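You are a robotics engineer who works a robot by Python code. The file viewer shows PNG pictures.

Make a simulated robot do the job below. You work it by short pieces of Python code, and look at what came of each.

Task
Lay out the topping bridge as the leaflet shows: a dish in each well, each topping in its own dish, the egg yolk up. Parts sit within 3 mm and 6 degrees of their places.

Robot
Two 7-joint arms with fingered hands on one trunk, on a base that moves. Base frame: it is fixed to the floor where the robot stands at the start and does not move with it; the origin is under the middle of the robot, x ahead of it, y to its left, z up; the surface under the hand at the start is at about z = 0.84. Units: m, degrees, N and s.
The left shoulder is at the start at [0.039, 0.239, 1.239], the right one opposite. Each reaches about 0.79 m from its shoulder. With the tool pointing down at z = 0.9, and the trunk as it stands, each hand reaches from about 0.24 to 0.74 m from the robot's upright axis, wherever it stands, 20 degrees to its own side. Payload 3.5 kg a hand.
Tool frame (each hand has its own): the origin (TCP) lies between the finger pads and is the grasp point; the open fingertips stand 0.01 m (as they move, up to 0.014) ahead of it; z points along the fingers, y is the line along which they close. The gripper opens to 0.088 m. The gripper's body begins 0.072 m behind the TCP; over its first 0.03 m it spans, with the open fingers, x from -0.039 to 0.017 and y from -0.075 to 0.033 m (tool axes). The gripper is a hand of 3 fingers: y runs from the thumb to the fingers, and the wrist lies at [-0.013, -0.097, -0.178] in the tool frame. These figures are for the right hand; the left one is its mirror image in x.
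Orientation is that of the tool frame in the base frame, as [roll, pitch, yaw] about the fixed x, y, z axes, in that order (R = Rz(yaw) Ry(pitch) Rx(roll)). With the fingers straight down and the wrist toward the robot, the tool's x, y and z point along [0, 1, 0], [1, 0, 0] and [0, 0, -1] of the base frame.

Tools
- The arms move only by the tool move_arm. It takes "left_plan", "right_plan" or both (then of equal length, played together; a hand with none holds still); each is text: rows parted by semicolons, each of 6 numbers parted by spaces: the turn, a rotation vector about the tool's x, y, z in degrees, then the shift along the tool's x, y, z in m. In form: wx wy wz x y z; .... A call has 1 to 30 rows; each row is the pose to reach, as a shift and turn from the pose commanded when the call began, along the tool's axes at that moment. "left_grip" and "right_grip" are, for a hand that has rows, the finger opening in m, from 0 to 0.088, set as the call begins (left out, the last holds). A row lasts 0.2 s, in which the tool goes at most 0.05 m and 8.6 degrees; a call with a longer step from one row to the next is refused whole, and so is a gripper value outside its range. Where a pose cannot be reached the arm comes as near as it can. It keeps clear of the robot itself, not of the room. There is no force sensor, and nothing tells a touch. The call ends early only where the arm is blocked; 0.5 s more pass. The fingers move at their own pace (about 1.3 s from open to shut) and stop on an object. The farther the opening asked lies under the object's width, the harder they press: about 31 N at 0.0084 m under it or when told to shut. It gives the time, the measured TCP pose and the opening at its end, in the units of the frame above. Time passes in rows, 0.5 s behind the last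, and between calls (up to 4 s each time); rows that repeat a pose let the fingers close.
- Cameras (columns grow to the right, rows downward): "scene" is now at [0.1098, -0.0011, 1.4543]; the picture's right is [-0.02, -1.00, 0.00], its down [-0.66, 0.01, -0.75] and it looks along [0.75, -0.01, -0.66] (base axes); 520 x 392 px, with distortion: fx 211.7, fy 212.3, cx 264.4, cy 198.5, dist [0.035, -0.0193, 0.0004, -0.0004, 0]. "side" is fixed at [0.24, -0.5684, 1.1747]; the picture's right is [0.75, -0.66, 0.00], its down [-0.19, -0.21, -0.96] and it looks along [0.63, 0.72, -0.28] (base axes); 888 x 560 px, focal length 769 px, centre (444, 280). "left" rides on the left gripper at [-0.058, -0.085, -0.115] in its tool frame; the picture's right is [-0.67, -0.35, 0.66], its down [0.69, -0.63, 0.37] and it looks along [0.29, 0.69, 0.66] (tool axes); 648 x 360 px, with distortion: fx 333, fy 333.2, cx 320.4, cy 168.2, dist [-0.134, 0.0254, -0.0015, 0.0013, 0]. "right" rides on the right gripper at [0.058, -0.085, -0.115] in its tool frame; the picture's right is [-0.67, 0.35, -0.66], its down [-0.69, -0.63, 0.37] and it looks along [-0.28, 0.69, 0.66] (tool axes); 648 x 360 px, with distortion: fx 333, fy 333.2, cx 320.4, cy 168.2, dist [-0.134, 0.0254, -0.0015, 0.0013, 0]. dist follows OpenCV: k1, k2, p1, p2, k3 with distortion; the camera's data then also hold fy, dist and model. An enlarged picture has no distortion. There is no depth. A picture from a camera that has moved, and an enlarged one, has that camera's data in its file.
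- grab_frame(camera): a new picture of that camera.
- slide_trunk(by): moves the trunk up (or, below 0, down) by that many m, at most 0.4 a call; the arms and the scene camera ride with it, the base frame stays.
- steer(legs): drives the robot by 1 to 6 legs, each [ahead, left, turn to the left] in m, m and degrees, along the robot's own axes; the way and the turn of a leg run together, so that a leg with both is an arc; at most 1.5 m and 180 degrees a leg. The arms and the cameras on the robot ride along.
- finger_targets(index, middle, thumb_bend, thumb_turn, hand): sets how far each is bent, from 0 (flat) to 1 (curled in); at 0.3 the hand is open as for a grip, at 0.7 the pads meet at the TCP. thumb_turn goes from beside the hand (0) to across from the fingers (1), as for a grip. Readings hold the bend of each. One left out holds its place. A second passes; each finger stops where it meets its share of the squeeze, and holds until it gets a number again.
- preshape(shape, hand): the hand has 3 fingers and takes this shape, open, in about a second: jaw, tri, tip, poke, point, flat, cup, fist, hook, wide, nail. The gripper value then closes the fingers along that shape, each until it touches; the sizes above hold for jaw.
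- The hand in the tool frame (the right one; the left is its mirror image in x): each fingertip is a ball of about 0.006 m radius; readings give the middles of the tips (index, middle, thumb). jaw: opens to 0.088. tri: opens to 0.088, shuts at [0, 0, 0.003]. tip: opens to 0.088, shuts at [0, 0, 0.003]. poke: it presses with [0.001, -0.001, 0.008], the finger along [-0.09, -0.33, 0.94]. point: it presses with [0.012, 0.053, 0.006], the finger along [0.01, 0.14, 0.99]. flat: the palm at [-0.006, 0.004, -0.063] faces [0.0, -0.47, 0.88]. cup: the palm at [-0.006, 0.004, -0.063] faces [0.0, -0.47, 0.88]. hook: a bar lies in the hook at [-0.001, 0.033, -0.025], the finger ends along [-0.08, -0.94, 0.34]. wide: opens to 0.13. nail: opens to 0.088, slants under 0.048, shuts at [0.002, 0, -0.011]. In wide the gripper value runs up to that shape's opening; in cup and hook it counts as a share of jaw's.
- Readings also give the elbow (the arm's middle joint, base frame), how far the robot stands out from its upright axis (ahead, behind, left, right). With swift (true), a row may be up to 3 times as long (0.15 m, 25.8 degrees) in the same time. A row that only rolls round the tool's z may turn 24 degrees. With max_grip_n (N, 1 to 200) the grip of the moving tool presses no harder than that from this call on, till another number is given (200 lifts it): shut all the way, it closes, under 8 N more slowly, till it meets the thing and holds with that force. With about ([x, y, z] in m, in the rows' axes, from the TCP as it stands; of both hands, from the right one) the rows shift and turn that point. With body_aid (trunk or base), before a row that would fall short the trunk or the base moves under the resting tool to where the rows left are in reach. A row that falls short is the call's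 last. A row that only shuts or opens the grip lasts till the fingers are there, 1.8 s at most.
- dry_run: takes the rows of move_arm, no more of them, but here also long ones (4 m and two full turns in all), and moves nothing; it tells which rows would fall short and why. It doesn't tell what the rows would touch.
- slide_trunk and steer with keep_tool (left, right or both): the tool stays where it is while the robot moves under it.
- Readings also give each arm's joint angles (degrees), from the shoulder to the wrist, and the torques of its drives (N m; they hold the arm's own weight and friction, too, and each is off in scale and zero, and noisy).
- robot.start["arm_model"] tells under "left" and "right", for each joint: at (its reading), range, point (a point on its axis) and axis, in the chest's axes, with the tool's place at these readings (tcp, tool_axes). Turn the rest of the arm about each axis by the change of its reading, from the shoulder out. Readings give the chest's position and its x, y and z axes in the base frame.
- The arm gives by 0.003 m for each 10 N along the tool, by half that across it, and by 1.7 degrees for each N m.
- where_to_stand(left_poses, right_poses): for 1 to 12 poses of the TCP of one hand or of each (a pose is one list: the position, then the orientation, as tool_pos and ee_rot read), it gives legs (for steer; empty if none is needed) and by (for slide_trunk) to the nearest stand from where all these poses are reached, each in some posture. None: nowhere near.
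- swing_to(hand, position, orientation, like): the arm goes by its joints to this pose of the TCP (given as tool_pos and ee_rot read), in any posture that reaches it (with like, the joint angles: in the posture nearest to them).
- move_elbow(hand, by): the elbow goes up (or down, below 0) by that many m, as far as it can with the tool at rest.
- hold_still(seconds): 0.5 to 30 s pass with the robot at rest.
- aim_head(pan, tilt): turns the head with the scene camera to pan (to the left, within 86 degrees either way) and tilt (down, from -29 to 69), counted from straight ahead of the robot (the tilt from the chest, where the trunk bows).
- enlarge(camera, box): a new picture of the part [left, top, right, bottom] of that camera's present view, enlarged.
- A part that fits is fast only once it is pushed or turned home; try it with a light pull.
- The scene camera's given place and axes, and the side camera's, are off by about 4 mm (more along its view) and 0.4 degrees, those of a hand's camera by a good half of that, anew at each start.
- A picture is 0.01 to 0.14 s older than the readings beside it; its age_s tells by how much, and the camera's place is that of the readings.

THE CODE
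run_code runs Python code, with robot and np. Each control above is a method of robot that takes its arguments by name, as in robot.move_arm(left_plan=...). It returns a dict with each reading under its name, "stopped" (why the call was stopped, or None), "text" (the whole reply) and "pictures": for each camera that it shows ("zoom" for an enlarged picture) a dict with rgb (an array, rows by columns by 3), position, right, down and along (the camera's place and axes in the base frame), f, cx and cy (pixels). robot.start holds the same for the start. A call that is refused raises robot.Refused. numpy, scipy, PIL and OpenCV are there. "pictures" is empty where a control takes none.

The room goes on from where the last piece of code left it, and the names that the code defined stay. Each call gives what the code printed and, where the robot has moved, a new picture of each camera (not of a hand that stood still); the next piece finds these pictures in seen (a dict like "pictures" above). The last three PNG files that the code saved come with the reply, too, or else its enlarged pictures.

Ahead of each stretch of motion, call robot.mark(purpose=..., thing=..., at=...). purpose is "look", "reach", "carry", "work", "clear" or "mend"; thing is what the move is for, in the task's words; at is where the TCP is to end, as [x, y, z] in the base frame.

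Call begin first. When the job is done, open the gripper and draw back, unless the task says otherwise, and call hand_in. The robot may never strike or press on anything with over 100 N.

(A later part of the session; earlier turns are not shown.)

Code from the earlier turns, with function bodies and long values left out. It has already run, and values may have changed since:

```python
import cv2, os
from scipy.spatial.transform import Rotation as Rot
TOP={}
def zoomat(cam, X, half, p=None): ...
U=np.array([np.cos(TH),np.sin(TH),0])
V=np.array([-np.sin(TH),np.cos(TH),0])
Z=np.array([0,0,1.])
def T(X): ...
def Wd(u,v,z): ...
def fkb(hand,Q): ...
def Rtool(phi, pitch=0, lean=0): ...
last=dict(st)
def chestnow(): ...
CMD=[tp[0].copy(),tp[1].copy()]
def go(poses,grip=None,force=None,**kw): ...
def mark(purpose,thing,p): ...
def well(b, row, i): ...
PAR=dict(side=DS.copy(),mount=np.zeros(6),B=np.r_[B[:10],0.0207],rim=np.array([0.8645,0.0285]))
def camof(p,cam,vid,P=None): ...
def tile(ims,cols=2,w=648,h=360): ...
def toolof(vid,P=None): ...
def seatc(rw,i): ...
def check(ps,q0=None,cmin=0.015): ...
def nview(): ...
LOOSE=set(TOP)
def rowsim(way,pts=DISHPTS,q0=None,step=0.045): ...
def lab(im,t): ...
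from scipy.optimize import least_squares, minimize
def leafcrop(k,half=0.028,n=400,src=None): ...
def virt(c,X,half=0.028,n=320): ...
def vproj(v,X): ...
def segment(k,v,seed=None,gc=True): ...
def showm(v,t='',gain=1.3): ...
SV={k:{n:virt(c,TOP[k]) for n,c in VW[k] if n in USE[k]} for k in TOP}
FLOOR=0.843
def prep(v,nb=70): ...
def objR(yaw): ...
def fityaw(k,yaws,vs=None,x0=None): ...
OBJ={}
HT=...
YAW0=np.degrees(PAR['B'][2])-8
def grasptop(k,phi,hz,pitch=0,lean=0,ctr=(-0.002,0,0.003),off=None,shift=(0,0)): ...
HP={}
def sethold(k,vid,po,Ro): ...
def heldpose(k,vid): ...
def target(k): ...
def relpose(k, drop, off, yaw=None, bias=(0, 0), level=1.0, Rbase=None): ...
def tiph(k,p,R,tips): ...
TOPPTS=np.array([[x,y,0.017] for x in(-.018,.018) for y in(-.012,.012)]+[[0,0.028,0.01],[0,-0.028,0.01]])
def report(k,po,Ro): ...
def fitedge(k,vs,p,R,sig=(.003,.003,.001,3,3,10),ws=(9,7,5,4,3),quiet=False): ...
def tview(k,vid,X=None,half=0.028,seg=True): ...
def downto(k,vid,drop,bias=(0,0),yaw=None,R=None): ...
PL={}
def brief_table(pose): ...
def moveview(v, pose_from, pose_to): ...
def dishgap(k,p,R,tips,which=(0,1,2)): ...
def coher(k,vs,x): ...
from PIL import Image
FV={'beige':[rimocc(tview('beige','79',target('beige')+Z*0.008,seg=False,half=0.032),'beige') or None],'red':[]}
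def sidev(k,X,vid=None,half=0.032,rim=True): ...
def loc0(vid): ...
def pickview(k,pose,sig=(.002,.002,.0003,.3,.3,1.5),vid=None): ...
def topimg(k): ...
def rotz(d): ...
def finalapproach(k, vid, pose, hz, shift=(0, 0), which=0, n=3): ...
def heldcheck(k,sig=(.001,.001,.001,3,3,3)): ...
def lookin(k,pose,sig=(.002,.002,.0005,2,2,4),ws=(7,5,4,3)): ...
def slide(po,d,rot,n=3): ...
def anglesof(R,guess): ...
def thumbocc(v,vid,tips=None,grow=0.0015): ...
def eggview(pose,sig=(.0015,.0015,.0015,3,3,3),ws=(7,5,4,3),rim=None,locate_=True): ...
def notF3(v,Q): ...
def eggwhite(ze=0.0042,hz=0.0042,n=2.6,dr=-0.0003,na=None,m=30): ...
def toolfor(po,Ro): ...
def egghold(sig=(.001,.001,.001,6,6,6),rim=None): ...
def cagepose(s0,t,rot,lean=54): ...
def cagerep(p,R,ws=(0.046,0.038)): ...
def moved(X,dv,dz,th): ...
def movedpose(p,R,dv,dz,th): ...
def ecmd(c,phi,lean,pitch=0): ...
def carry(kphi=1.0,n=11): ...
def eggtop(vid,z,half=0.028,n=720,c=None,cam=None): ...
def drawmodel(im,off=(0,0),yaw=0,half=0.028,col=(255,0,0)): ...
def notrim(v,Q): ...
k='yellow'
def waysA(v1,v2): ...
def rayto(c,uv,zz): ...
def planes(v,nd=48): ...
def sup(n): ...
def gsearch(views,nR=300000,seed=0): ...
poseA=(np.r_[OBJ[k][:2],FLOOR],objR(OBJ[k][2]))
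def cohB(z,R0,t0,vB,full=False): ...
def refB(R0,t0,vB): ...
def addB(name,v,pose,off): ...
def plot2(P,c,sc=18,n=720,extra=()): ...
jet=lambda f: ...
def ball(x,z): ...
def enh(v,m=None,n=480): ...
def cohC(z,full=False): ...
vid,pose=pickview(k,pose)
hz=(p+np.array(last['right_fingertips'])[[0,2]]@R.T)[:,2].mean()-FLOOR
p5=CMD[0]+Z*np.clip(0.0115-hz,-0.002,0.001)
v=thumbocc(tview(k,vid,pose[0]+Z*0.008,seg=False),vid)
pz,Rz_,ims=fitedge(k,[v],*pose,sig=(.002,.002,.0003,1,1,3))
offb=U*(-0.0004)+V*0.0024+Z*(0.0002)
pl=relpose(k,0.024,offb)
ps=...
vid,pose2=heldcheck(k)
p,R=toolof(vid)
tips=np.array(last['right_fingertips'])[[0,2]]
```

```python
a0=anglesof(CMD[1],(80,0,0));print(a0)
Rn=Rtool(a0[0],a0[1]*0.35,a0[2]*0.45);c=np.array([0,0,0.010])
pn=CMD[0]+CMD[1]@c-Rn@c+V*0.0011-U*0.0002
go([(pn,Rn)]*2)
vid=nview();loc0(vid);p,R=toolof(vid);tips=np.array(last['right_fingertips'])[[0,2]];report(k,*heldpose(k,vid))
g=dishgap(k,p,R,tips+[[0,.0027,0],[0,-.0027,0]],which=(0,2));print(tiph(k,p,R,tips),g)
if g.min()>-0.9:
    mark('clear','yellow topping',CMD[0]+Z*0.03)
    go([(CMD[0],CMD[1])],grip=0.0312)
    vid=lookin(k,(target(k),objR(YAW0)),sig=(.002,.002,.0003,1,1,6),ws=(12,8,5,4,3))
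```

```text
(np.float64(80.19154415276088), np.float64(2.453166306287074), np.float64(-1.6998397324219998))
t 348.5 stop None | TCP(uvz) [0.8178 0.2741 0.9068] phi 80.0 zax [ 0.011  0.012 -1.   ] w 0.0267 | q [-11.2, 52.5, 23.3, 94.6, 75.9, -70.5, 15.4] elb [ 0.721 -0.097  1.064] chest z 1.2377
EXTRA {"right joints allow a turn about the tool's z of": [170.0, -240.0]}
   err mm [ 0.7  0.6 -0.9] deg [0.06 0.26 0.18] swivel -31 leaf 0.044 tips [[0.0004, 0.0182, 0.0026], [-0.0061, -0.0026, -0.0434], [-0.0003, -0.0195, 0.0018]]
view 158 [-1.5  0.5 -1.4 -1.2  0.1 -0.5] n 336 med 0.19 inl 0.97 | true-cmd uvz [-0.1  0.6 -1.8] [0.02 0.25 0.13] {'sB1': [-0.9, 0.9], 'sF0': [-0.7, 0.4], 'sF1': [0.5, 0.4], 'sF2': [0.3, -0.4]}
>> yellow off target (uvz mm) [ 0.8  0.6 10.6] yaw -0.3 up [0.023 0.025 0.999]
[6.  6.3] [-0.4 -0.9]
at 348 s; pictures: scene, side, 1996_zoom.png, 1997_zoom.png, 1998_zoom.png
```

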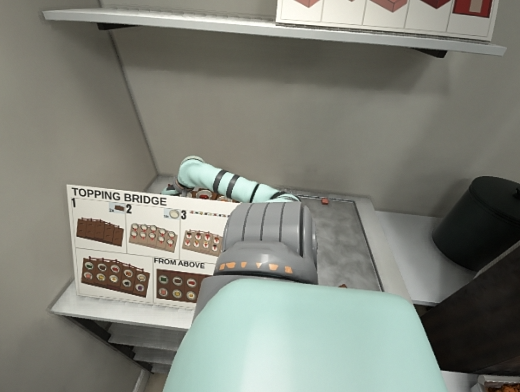

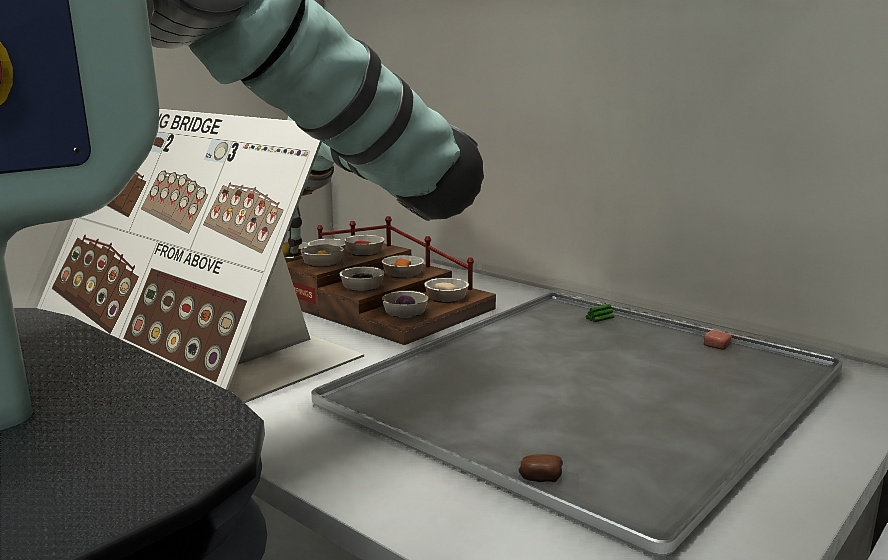

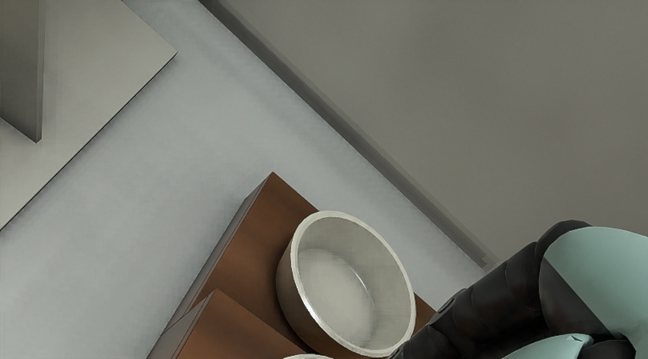

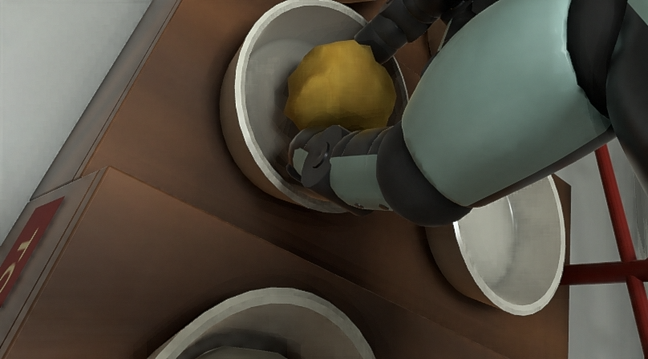

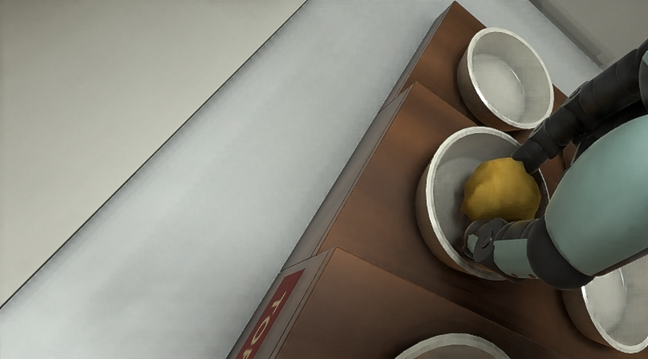

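```python
mark('clear','yellow topping',CMD[0]+Z*0.03)
go([(CMD[0],CMD[1])],grip=0.0312)
vid=lookin(k,(target(k),objR(YAW0)),sig=(.002,.002,.0003,1,1,6),ws=(12,8,5,4,3))
```

```text
t 349.5 stop None | TCP(uvz) [0.8175 0.2738 0.9083] phi 80.0 zax [ 0.011  0.012 -1.   ] w 0.0306 | q [-11.2, 52.5, 23.4, 94.7, 75.9, -70.5, 15.5] elb [ 0.721 -0.097  1.064] chest z 1.2376
EXTRA {"right joints allow a turn about the tool's z of": [170.0, -240.0]}
   err mm [0.4 0.4 0.6] deg [0.06 0.26 0.18] swivel -31 leaf 0.044 tips [[0.0005, 0.0208, 0.0032], [-0.0065, -0.0029, -0.0403], [0.0001, -0.0213, 0.0022]]
view 159 [-1.  -0.9 -0.1  1.1 -1.   0.4] n 329 med 0.2 inl 0.99 | true-cmd uvz [-0.5  0.6 -1.5] [0.04 0.26 0.13] {'sB1': [-0.8, 1.0], 'sF0': [-0.7, 0.3], 'sF1': [0.4, 0.4], 'sF2': [0.2, -0.4]}
  edge fit yellow d(uvz) mm [ 1.2 -1.6  0.1] rot [ 0.2 -0.2  5.3] | n 124 med 0.21 mean -0.08 sd [0.2 0.3 0.3] [1.  1.  2.3]
>> yellow off target (uvz mm) [ 1.2 -1.6  0.1] yaw 5.3 up [-0.003 -0.003  1.   ]
tips [[4.5, 22.4, 22.6], [-6.5, -18.3, 23.1]] gap [-0.6 -0.3]
at 350 s; pictures: scene, right, side, z1.png
```

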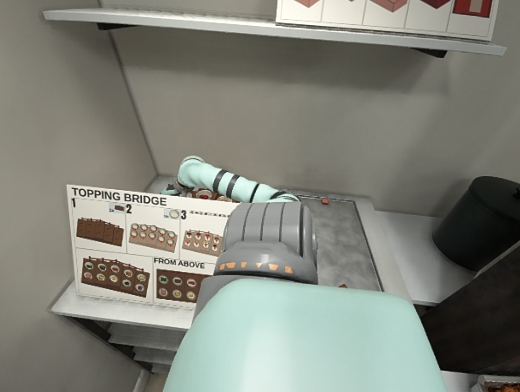

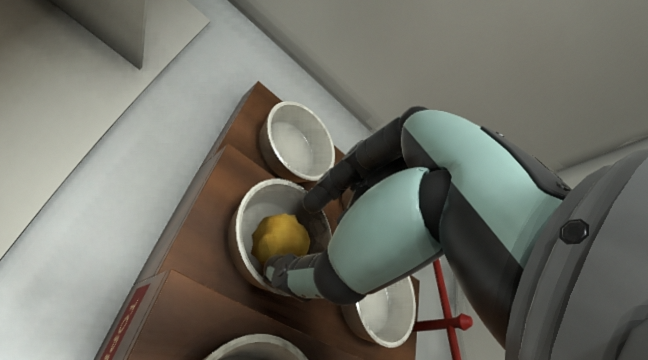

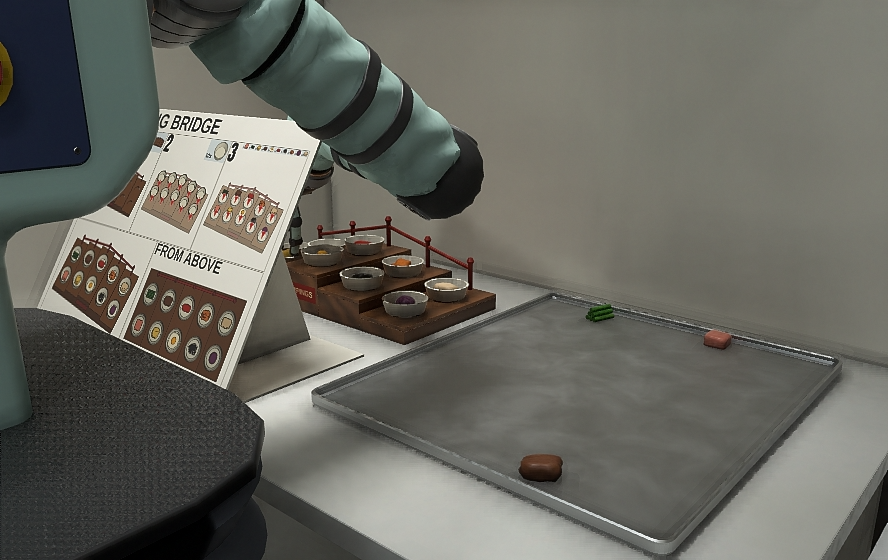

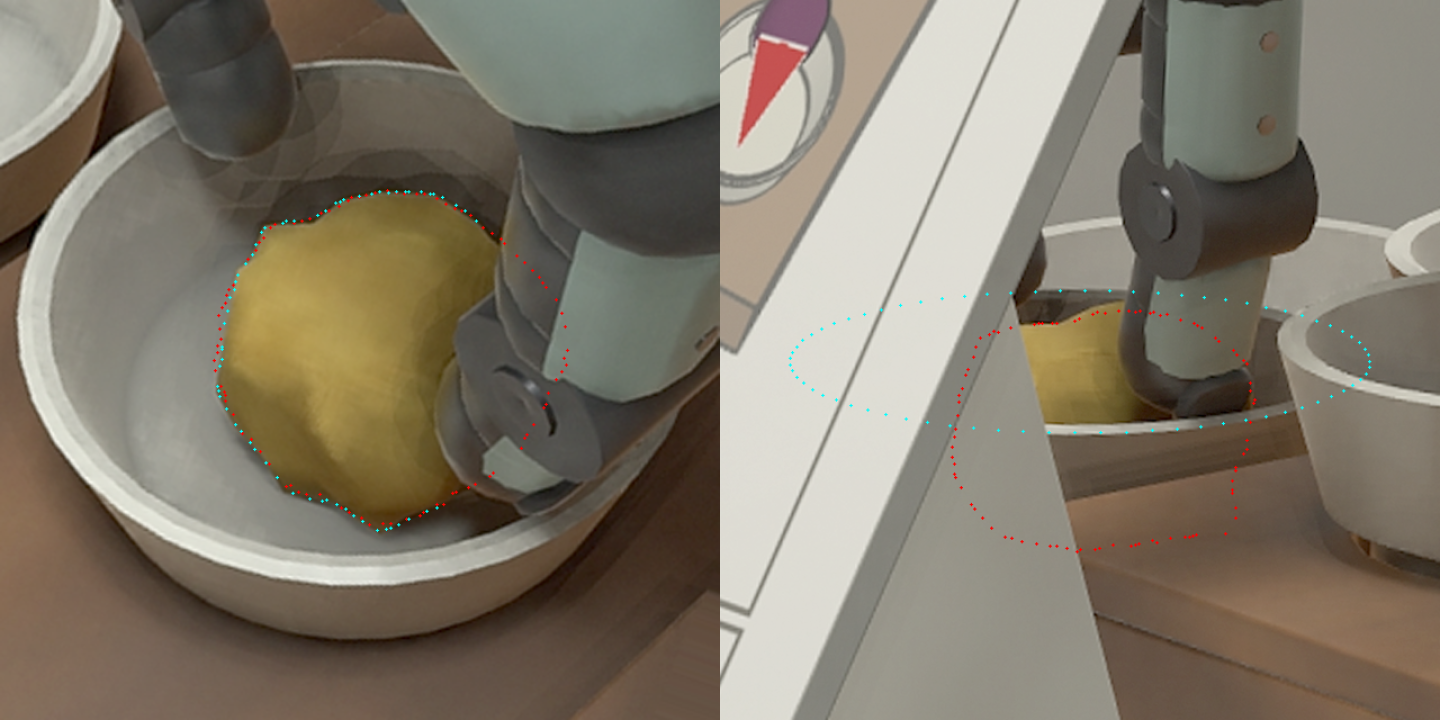

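```python
po,Ro=PL[k];p,R=toolof(vid);tips=np.array(last['right_fingertips'])[[0,2]];mid=p+R@tips.mean(0)
d=po-mid;d[2]=0;d=R[:,0]*(d@R[:,0])+R[:,1]*((seatc('F',1)-mid)@R[:,1]-0.0003);d[2]=po[2]+0.0183-mid[2];print(T(d)*1e3)
mark('mend','yellow topping',CMD[0]+d);p0=CMD[0].copy()
go([(p0+d*[1,1,0.3],CMD[1]),(p0+d,CMD[1])],grip=0.0245)
go([(CMD[0],CMD[1])],grip=0.0,force=2)
vid=lookin(k,PL[k],sig=(.002,.002,.0003,1.5,1.5,4))
```

```text
[ 1.49764989 -0.66112449 -4.54771295]
t 350.4 stop None | TCP(uvz) [0.819  0.2736 0.9039] phi 80.0 zax [ 0.011  0.012 -1.   ] w 0.0244 | q [-10.7, 51.5, 23.6, 94.2, 75.4, -70.8, 14.7] elb [ 0.718 -0.096  1.063] chest z 1.2379
EXTRA {"right joints allow a turn about the tool's z of": [170.0, -240.0]}
   err mm [0.4 0.8 0.8] deg [0.06 0.26 0.18] swivel -32 leaf 0.043 tips [[0.0001, 0.0181, 0.0036], [-0.0081, -0.0026, -0.0398], [0.0009, -0.0173, 0.0014]]
t 351.1 stop None | TCP(uvz) [0.819  0.2735 0.9036] phi 80.0 zax [ 0.011  0.012 -1.   ] w 0.0203 | q [-10.6, 51.5, 23.6, 94.1, 75.4, -70.8, 14.5] elb [ 0.718 -0.096  1.063] chest z 1.238
EXTRA {"right joints allow a turn about the tool's z of": [170.0, -240.0]}
   err mm [0.4 0.7 0.5] deg [0.06 0.26 0.18] swivel -32 leaf 0.043 tips [[0.0, 0.0163, 0.0029], [-0.0072, -0.0027, -0.0406], [0.0004, -0.0173, 0.0023]]
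view 160 [-0.7 -0.4  0.   0.3 -0.5 -0.7] n 321 med 0.19 inl 0.98 | true-cmd uvz [-1.4  1.4 -0.9] [-0.03  0.25  0.11] {'sB1': [-0.9, 0.9], 'sF0': [-0.7, 0.3], 'sF1': [0.5, 1.0], 'sF2': [0.2, -0.5]}
  edge fit yellow d(uvz) mm [-0.1  1.9  0.1] rot [ 0.1 -0.1  1.2] | n 121 med 0.24 mean -0.06 sd [0.2 0.3 0.3] [1.4 1.4 2.1]
>> yellow off target (uvz mm) [1.2 0.  0.2] yaw 6.6 up [-0.005 -0.006  1.   ]
tips [[4.5, 16.0, 18.8], [-5.6, -16.1, 19.1]] gap [2.  0.9]
at 351 s; pictures: scene, right, side, z1.png
```

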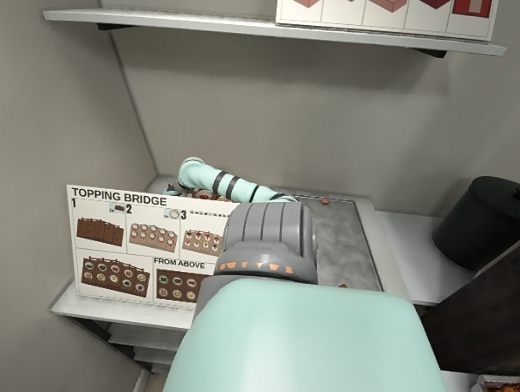

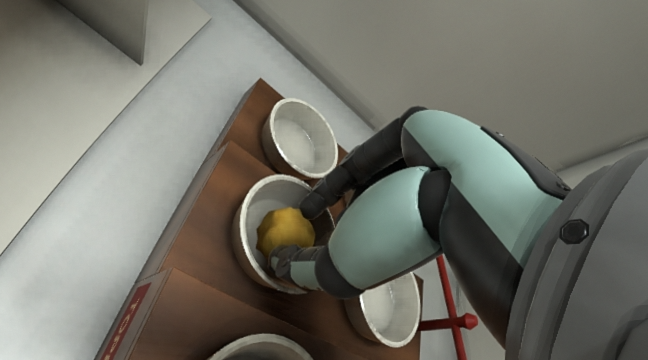

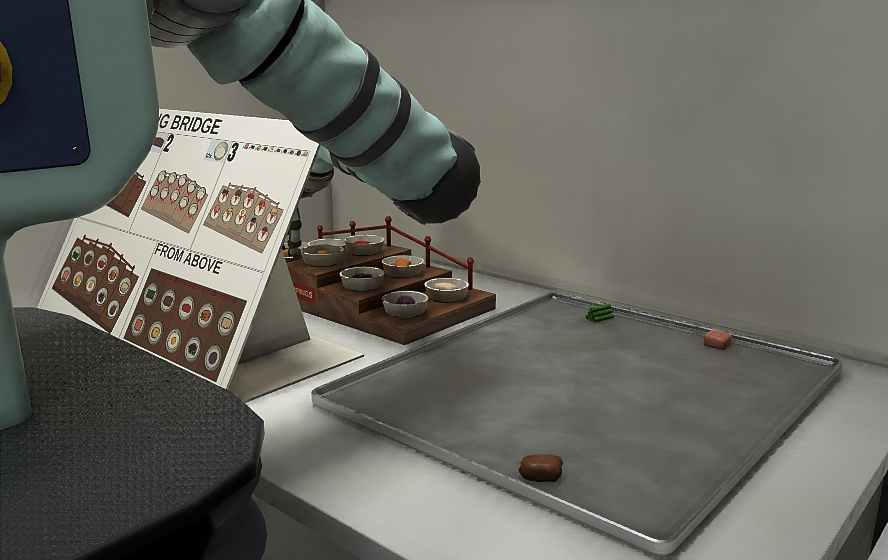

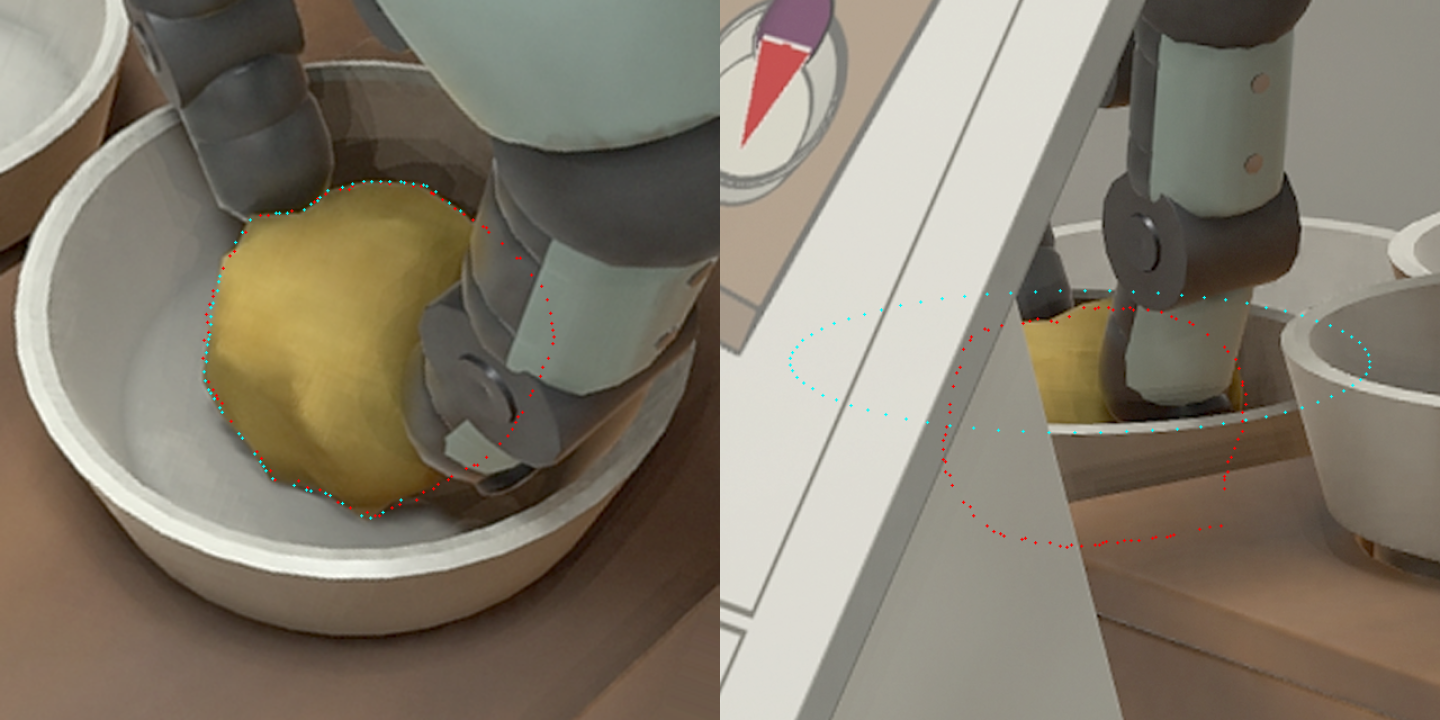

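```python
go(slide(PL[k][0],-U*0.0013-V*0.0004,-7.0,n=2))
vid=lookin(k,(target(k),objR(YAW0+1)),sig=(.002,.002,.0003,1.5,1.5,6),ws=(9,7,5,4,3))
```

```text
t 352.0 stop None | TCP(uvz) [0.8171 0.2724 0.9043] phi 73.2 zax [ 0.017  0.013 -1.   ] w 0.0204 | q [-11.0, 50.3, 23.4, 97.0, 68.7, -72.1, 24.9] elb [ 0.714 -0.101  1.058] chest z 1.2379
EXTRA {"right joints allow a turn about the tool's z of": [160.0, -240.0]}
   err mm [-0.3  0.   1.2] deg [-0.14  0.07 -0.02] swivel -33 leaf 0.043 tips [[0.0, 0.015, 0.0035], [-0.0074, -0.0027, -0.0416], [0.0004, -0.0173, 0.0023]]
view 161 [ 0.3 -0.9  0.3  0.8 -0.8 -1. ] n 344 med 0.24 inl 0.95 | true-cmd uvz [-0.9  0.6 -0.3] [-0.18  0.03 -0.05] {'sB1': [-0.9, 0.8], 'sF0': [-0.7, 0.2], 'sF1': [0.5, 1.0], 'sF2': [0.2, -0.6]}
  edge fit yellow d(uvz) mm [ 0.5 -1.   0. ] rot [ 0.  -0.1 -0.1] | n 126 med 0.20 mean -0.03 sd [0.2 0.3 0.3] [1.4 1.4 2.3]
>> yellow off target (uvz mm) [ 0.5 -0.9  0. ] yaw 0.9 up [-0.002 -0.001  1.   ]
tips [[4.3, 14.4, 18.9], [-6.1, -16.2, 19.6]] gap [4.4 0. ]
at 352 s; pictures: scene, right, side, z1.png
```

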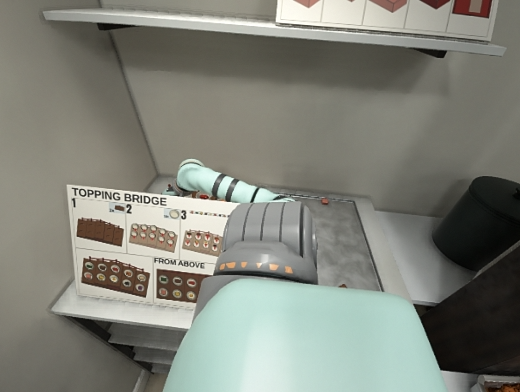

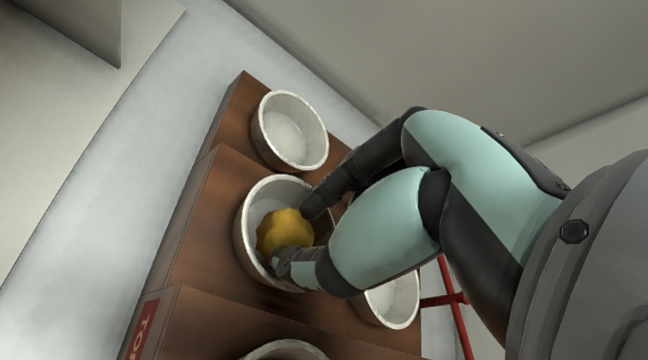

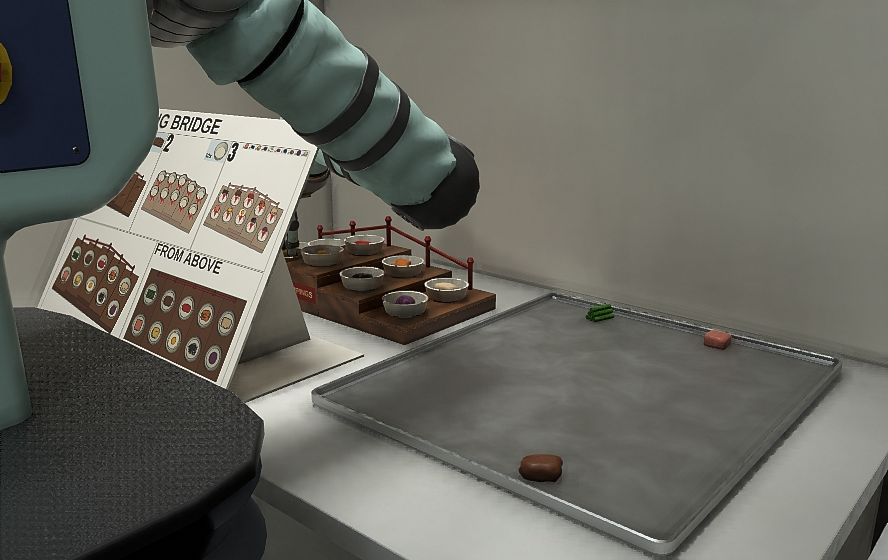

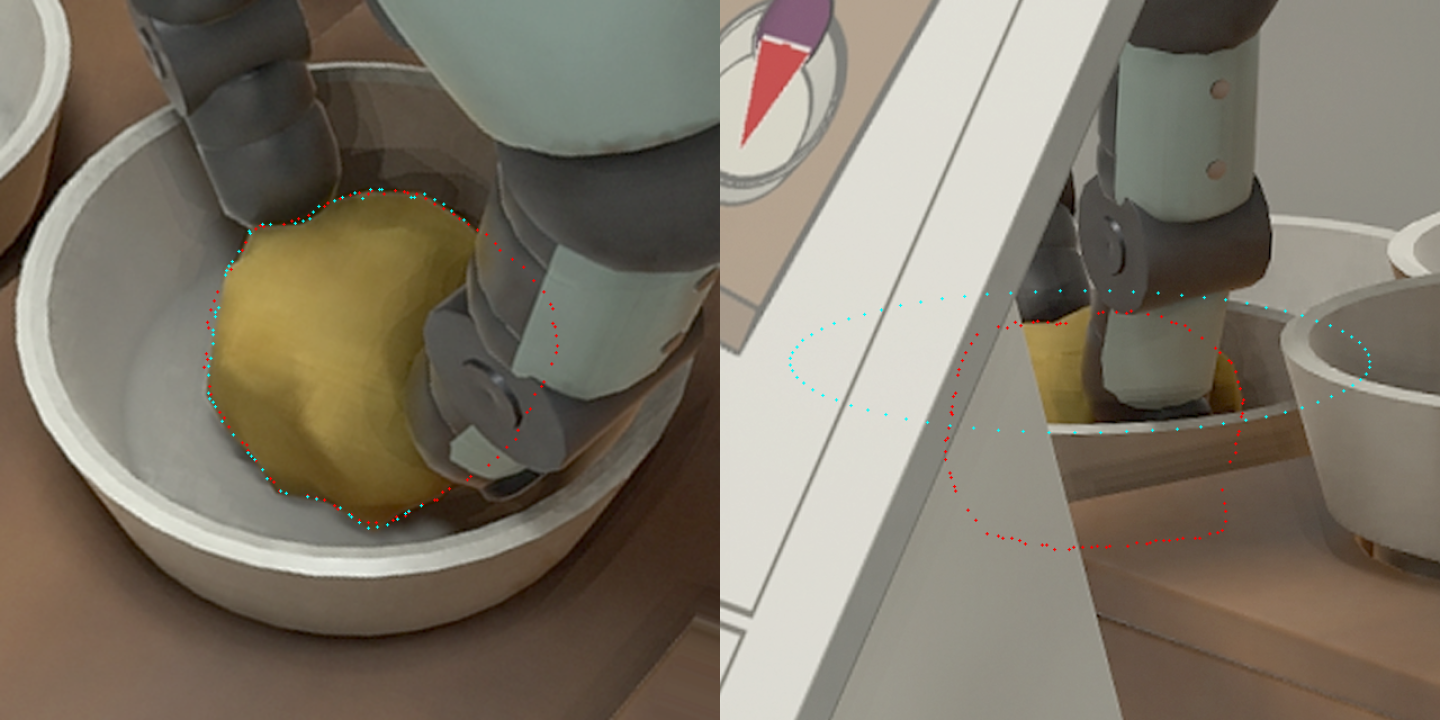

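```python
go([(CMD[0]+V*0.0009+Z*0.0005,CMD[1])])
mark('clear','yellow topping',CMD[0]+Z*0.035)
p0=CMD[0].copy();a0=anglesof(CMD[1],(73,0,0))
go([(p0+Z*0.003,CMD[1]),(p0+Z*0.012,CMD[1]),(p0+Z*0.026+U*0.003,Rtool(72)),(p0+Z*0.04+U*0.011-V*0.005,Rtool(72))],grip=0.0238)
vid=lookin(k,PL[k],sig=(.002,.002,.0003,1,1,6),ws=(9,7,5,4,3))
print('rel well',(T(PL[k][0]-well(PAR['B'],'F',1))*1e3).round(1))
```

```text
t 352.2 stop None | TCP(uvz) [0.8172 0.2724 0.9043] phi 73.2 zax [ 0.017  0.013 -1.   ] w 0.0204 | q [-11.0, 50.3, 23.4, 97.0, 68.8, -72.0, 24.8] elb [ 0.714 -0.101  1.058] chest z 1.2379
EXTRA {"right joints allow a turn about the tool's z of": [160.0, -240.0]}
   err mm [-0.2 -0.9  0.7] deg [-0.14  0.07 -0.02] swivel -33 leaf 0.043 tips [[0.0, 0.015, 0.0035], [-0.0074, -0.0027, -0.0416], [0.0004, -0.0173, 0.0023]]
t 353.5 stop None | TCP(uvz) [0.8279 0.2674 0.944 ] phi 72.2 zax [-0.001  0.004 -1.   ] w 0.0234 | q [-12.0, 55.4, 26.7, 98.3, 75.5, -77.0, 28.7] elb [ 0.732 -0.102  1.079] chest z 1.2379
EXTRA {"right joints allow a turn about the tool's z of": [160.0, -250.0]}
   err mm [-0.5 -0.9  0.4] deg [-0.2  0.1 -0.2] swivel -31 leaf 0.045 tips [[-0.0003, 0.0174, 0.0041], [-0.0063, -0.0032, -0.0397], [-0.0003, -0.0182, 0.0024]]
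view 162 [-0.7 -0.1 -0.5  0.9 -1.4 -0.6] n 501 med 0.23 inl 0.99 | true-cmd uvz [-1.   0.7 -0.9] [-0.19  0.08 -0.24] {'sB0': [0.6, -0.1], 'sB1': [-0.9, 0.8], 'sB2': [0.4, -0.7], 'sF0': [-0.7, 0.1], 'sF1': [0.4, 0.9], 'sF2': [0.2, -0.5]}
  edge fit yellow d(uvz) mm [-0.9  0.9 -0.1] rot [-0.1 -0.1  2.6] | n 183 med 0.16 mean 0.10 sd [0.2 0.2 0.3] [0.9 0.9 1.8]
>> yellow off target (uvz mm) [-0.3 -0.1 -0.1] yaw 3.6 up [-0.003  0.001  1.   ]
tips [[17.9, 10.5, 58.1], [4.8, -22.6, 59.7]] gap [33.  34.5]
rel well [-0.1  0.4  2.5]
at 353 s; pictures: scene, right, side, z1.png
```

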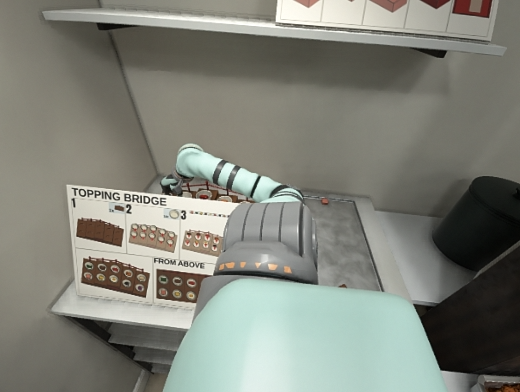

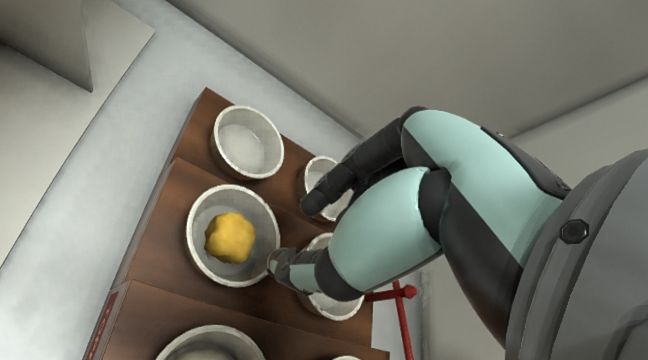

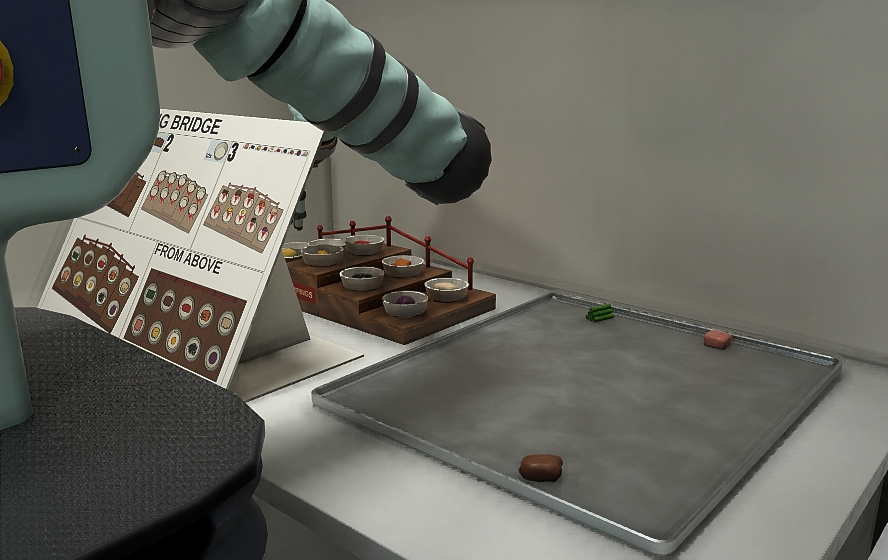

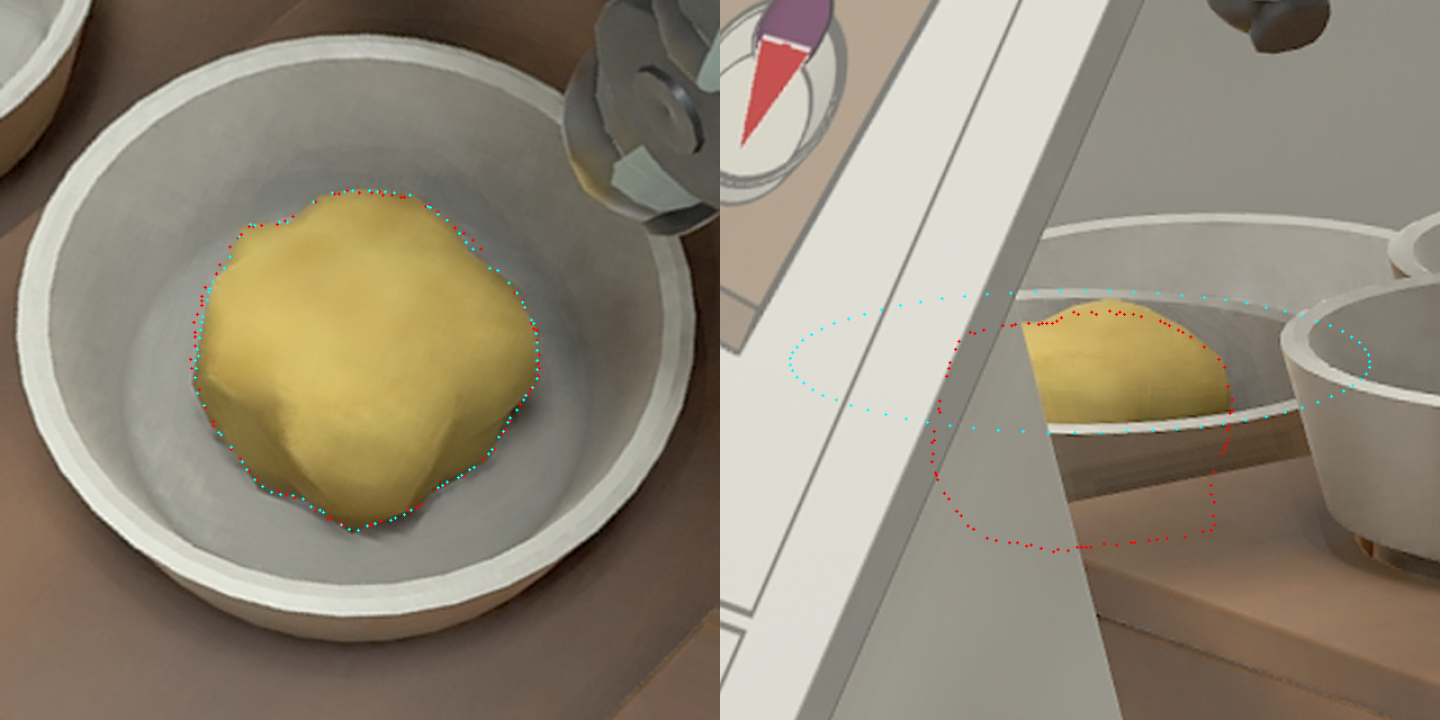

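```python
vD=tview(k,vid,target(k)+Z*0.010,seg=True);prep(vD)
vD2=sidev(k,target(k)+Z*0.010,None,half=0.028,rim=True);segment(k,vD2)
u=vD2['u'].copy();u[:,:int(320*0.42)]=True;vD2['u']=u;prep(vD2)
tile([showm(vD),lab(np.where(vD2['u'][...,None],showm(vD2)//2,showm(vD2)).astype(np.uint8),'')],2,640,640).save('z1.png')
AV=list(SV[k].values());OBJk=OBJ[k].copy()
def cohD(z,y,vs):
    pc=PL[k][0]*[1,1,0]+np.r_[z[:2],target(k)[2]];vv=AV+[moveview(v,(pc,objR(y)),poseA) for v in vs];return coher(k,vv,np.r_[OBJk,z[2:]])
for y in (-3,-1,1,2,3,4,5,7,9):
    o=[]
    for vs in ([vD],[vD,vD2]):
        n=2+2*len(vs);f=least_squares(lambda z:cohD((z-10)*1e-3,y,vs),np.full(n,10.),diff_step=0.012,loss='soft_l1',max_nfev=10);o.append('%.2f'%f.cost)
    print(y,o)
```

```text
-3 ['8.65', '8.95']
-1 ['7.91', '8.13']
1 ['7.51', '7.64']
2 ['7.44', '7.56']
3 ['7.45', '7.56']
4 ['7.57', '7.68']
5 ['7.75', '7.83']
7 ['8.25', '8.30']
9 ['9.21', '9.27']
at 353 s; pictures: z1.png
```

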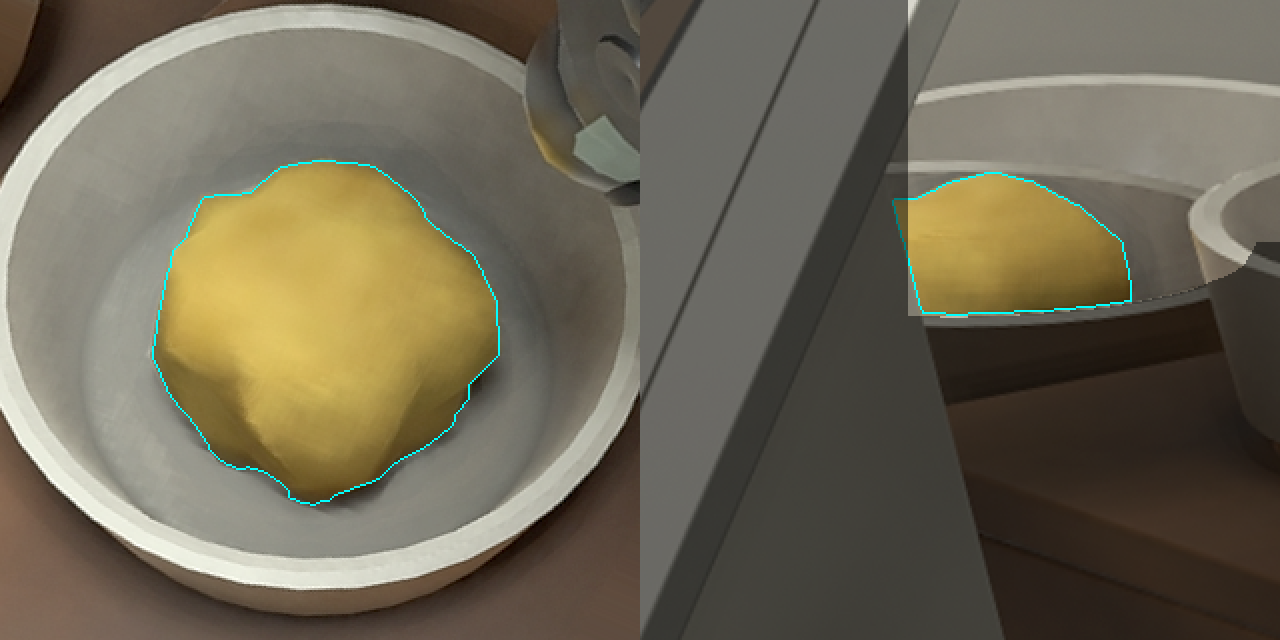

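```python
for dy in (-6,-4,-2,0,2,4,6):
    b=OBJk.copy();b[2]+=dy
    f=least_squares(lambda z:coher(k,AV,np.r_[b[:2]+(z-10)*1e-3,b[2:]]),np.full(2,10.),diff_step=0.012,loss='soft_l1',max_nfev=10);print(dy,'%.2f'%f.cost,((f.x-10)).round(2))
FV.setdefault(k,[]).append(vD)
k='brown';print(list(SV[k].keys()),T(np.r_[OBJ[k][:2],0]),OBJ[k][2],HT[k])
tile([showm(v,n) for n,v in SV[k].items()]+[leafcrop(k).astype(np.uint8),topimg(k)],4,400,400).save('z1.png')
for n,v in SV[k].items():
    d=T(v['position']-TOP[k]);print(n,'az %.0f el %.0f d %.2f'%(np.degrees(np.arctan2(d[1],d[0])),np.degrees(np.arctan2(d[2],np.hypot(d[0],d[1]))),np.linalg.norm(d)))
```

```text
-6 9.63 [-0.13  0.05]
-4 8.23 [-0.06  0.02]
-2 7.34 [-0.05  0.01]
0 7.15 [0. 0.]
2 7.67 [ 0.04 -0.02]
4 8.48 [ 0.05 -0.02]
6 9.72 [0.1  0.04]
['side', '0z', '18z'] [ 0.62948107 -0.29242008  0.        ] 38.043630442136106 0.0175
side az -147 el 30 d 0.65
0z az 147 el 55 d 0.51
18z az -99 el 47 d 0.23
at 353 s; pictures: z1.png
```

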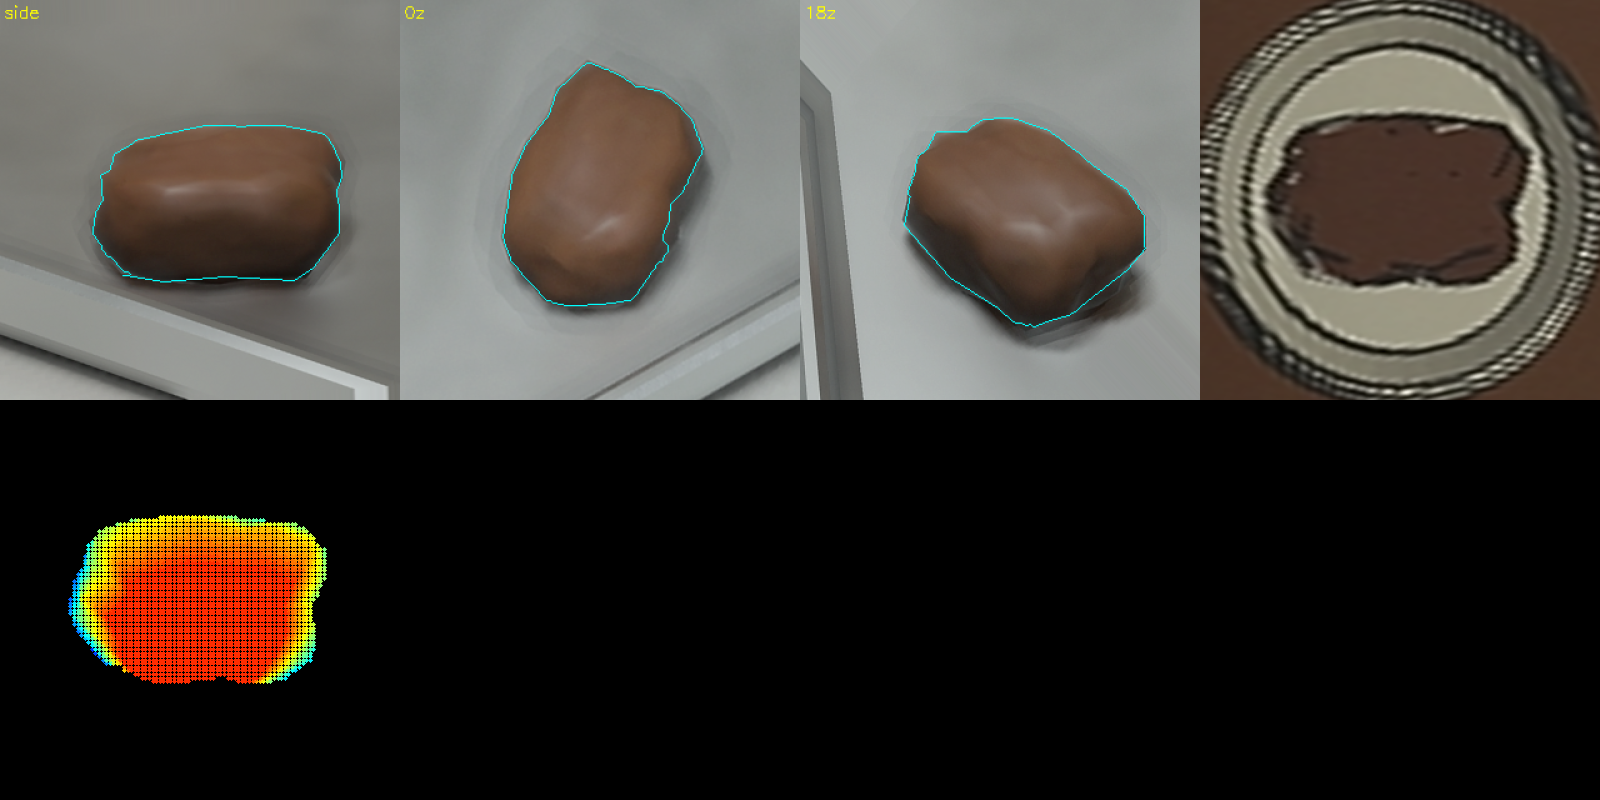

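```python
for v in SV[k].values(): prep(v)
res=fityaw(k,[38,218])
for c,x in res: print('%.1f'%c,T(np.r_[x[:2],0])[:2].round(4),'yaw %.1f'%x[2],(x[3:]*1e3).round(1).tolist())
Xb=np.r_[OBJ[k][:2],FLOOR+0.008]
big=virt(camof(zoomat('side',Xb,0.06),'side',None),Xb,0.05,900);im=np.clip(255*(big['rgb']/255.)**0.7,0,255).astype(np.uint8).copy()
for uu,zz,col in((0.600,FLOOR,(255,0,0)),(0.600,0.8535,(0,255,0)),(0.590,0.8535,(0,255,255)),(0.610,0.8535,(255,255,0))):
    for q in vproj(big,np.array([Wd(uu,vv,zz) for vv in np.arange(-0.36,-0.22,0.004)])): cv2.circle(im,tuple(np.round(q).astype(int)),2,col,-1)
Image.fromarray(im).save('z1.png')
cp,cR=chestnow();print('shoulder',T(cp+cR@fkb('right',np.zeros((1,7)))[2][0,0]))
for lean in (-30,-20,-10,0,10,20,30):
    print(lean,'pick',brief_table(grasptop(k,38,0.011,lean=lean,ctr=(0,0,.003))));print('    place',brief_table((target(k)+Z*0.022,Rtool(0,0,lean))))
```

```text
5.1 [ 0.6294 -0.2924] yaw 37.7 [-0.0, -0.1, -0.4, 0.2, 0.0, 0.5]
9.1 [ 0.6305 -0.2924] yaw 215.3 [-0.3, 0.1, -0.1, 0.3, 0.5, 0.9]
shoulder [ 0.40946085 -0.06976733  1.23668027]
-30 pick 
    place -42:l-42 j37 -35:l-40 j37 -24:l-35 j38 -12:l-20 j42 -4:l-8 j45 6:l8 j50 14:l20 j52 24:l35 j52 37:l44 j50 43:l43 j40 q4=53
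-20 pick 
    place -50:l-32 j40 -36:l-32 j40 -26:l-31 j42 -11:l-14 j47 -5:l-4 j50 5:l14 j52 14:l30 j51 26:l50 j50 30:l55 j50 43:l53 j40 q4=64
-10 pick 
    place -48:l-34 j45 -33:l-37 j47 -23:l-32 j50 -10:l-13 j52 -5:l-4 j50 5:l17 j48 18:l42 j46 26:l57 j45 32:l57 j45 43:l57 j40 q4=73
0 pick  q4=115
    place -44:l-25 j54 -38:l-23 j55 -28:l-19 j57 -11:l-3 j50 -1:l12 j46 5:l24 j44 15:l42 j42 25:l57 j39 35:l57 j38 45:l57 j36 q4=81
10 pick  q4=109
    place -44:l-6 j57 -37:l-1 j57 -27:l3 j55 -13:l11 j49 -6:l19 j45 9:l40 j39 14:l48 j37 26:l58 j33 35:l58 j29 45:l58 j25 q4=86
20 pick  q4=101
    place -44:l15 j53 -35:l21 j53 -26:l25 j53 -15:l29 j48 -7:l34 j43 6:l46 j35 14:l56 j31 24:l61 j25 31:l61 j21 47:l61 j10 q4=90
30 pick -45:p99 j5 -38:p99 j4 -23:p99 j3 -14:p99 j3 -9:p100 j3 q4=93
    place -47:l30 j50 -35:l40 j50 -23:l45 j50 -18:l46 j47 -2:l51 j36 9:l59 j27 9:l59 j27 25:l65 j14 34:l65 j7 q4=93
at 353 s; pictures: z1.png
```

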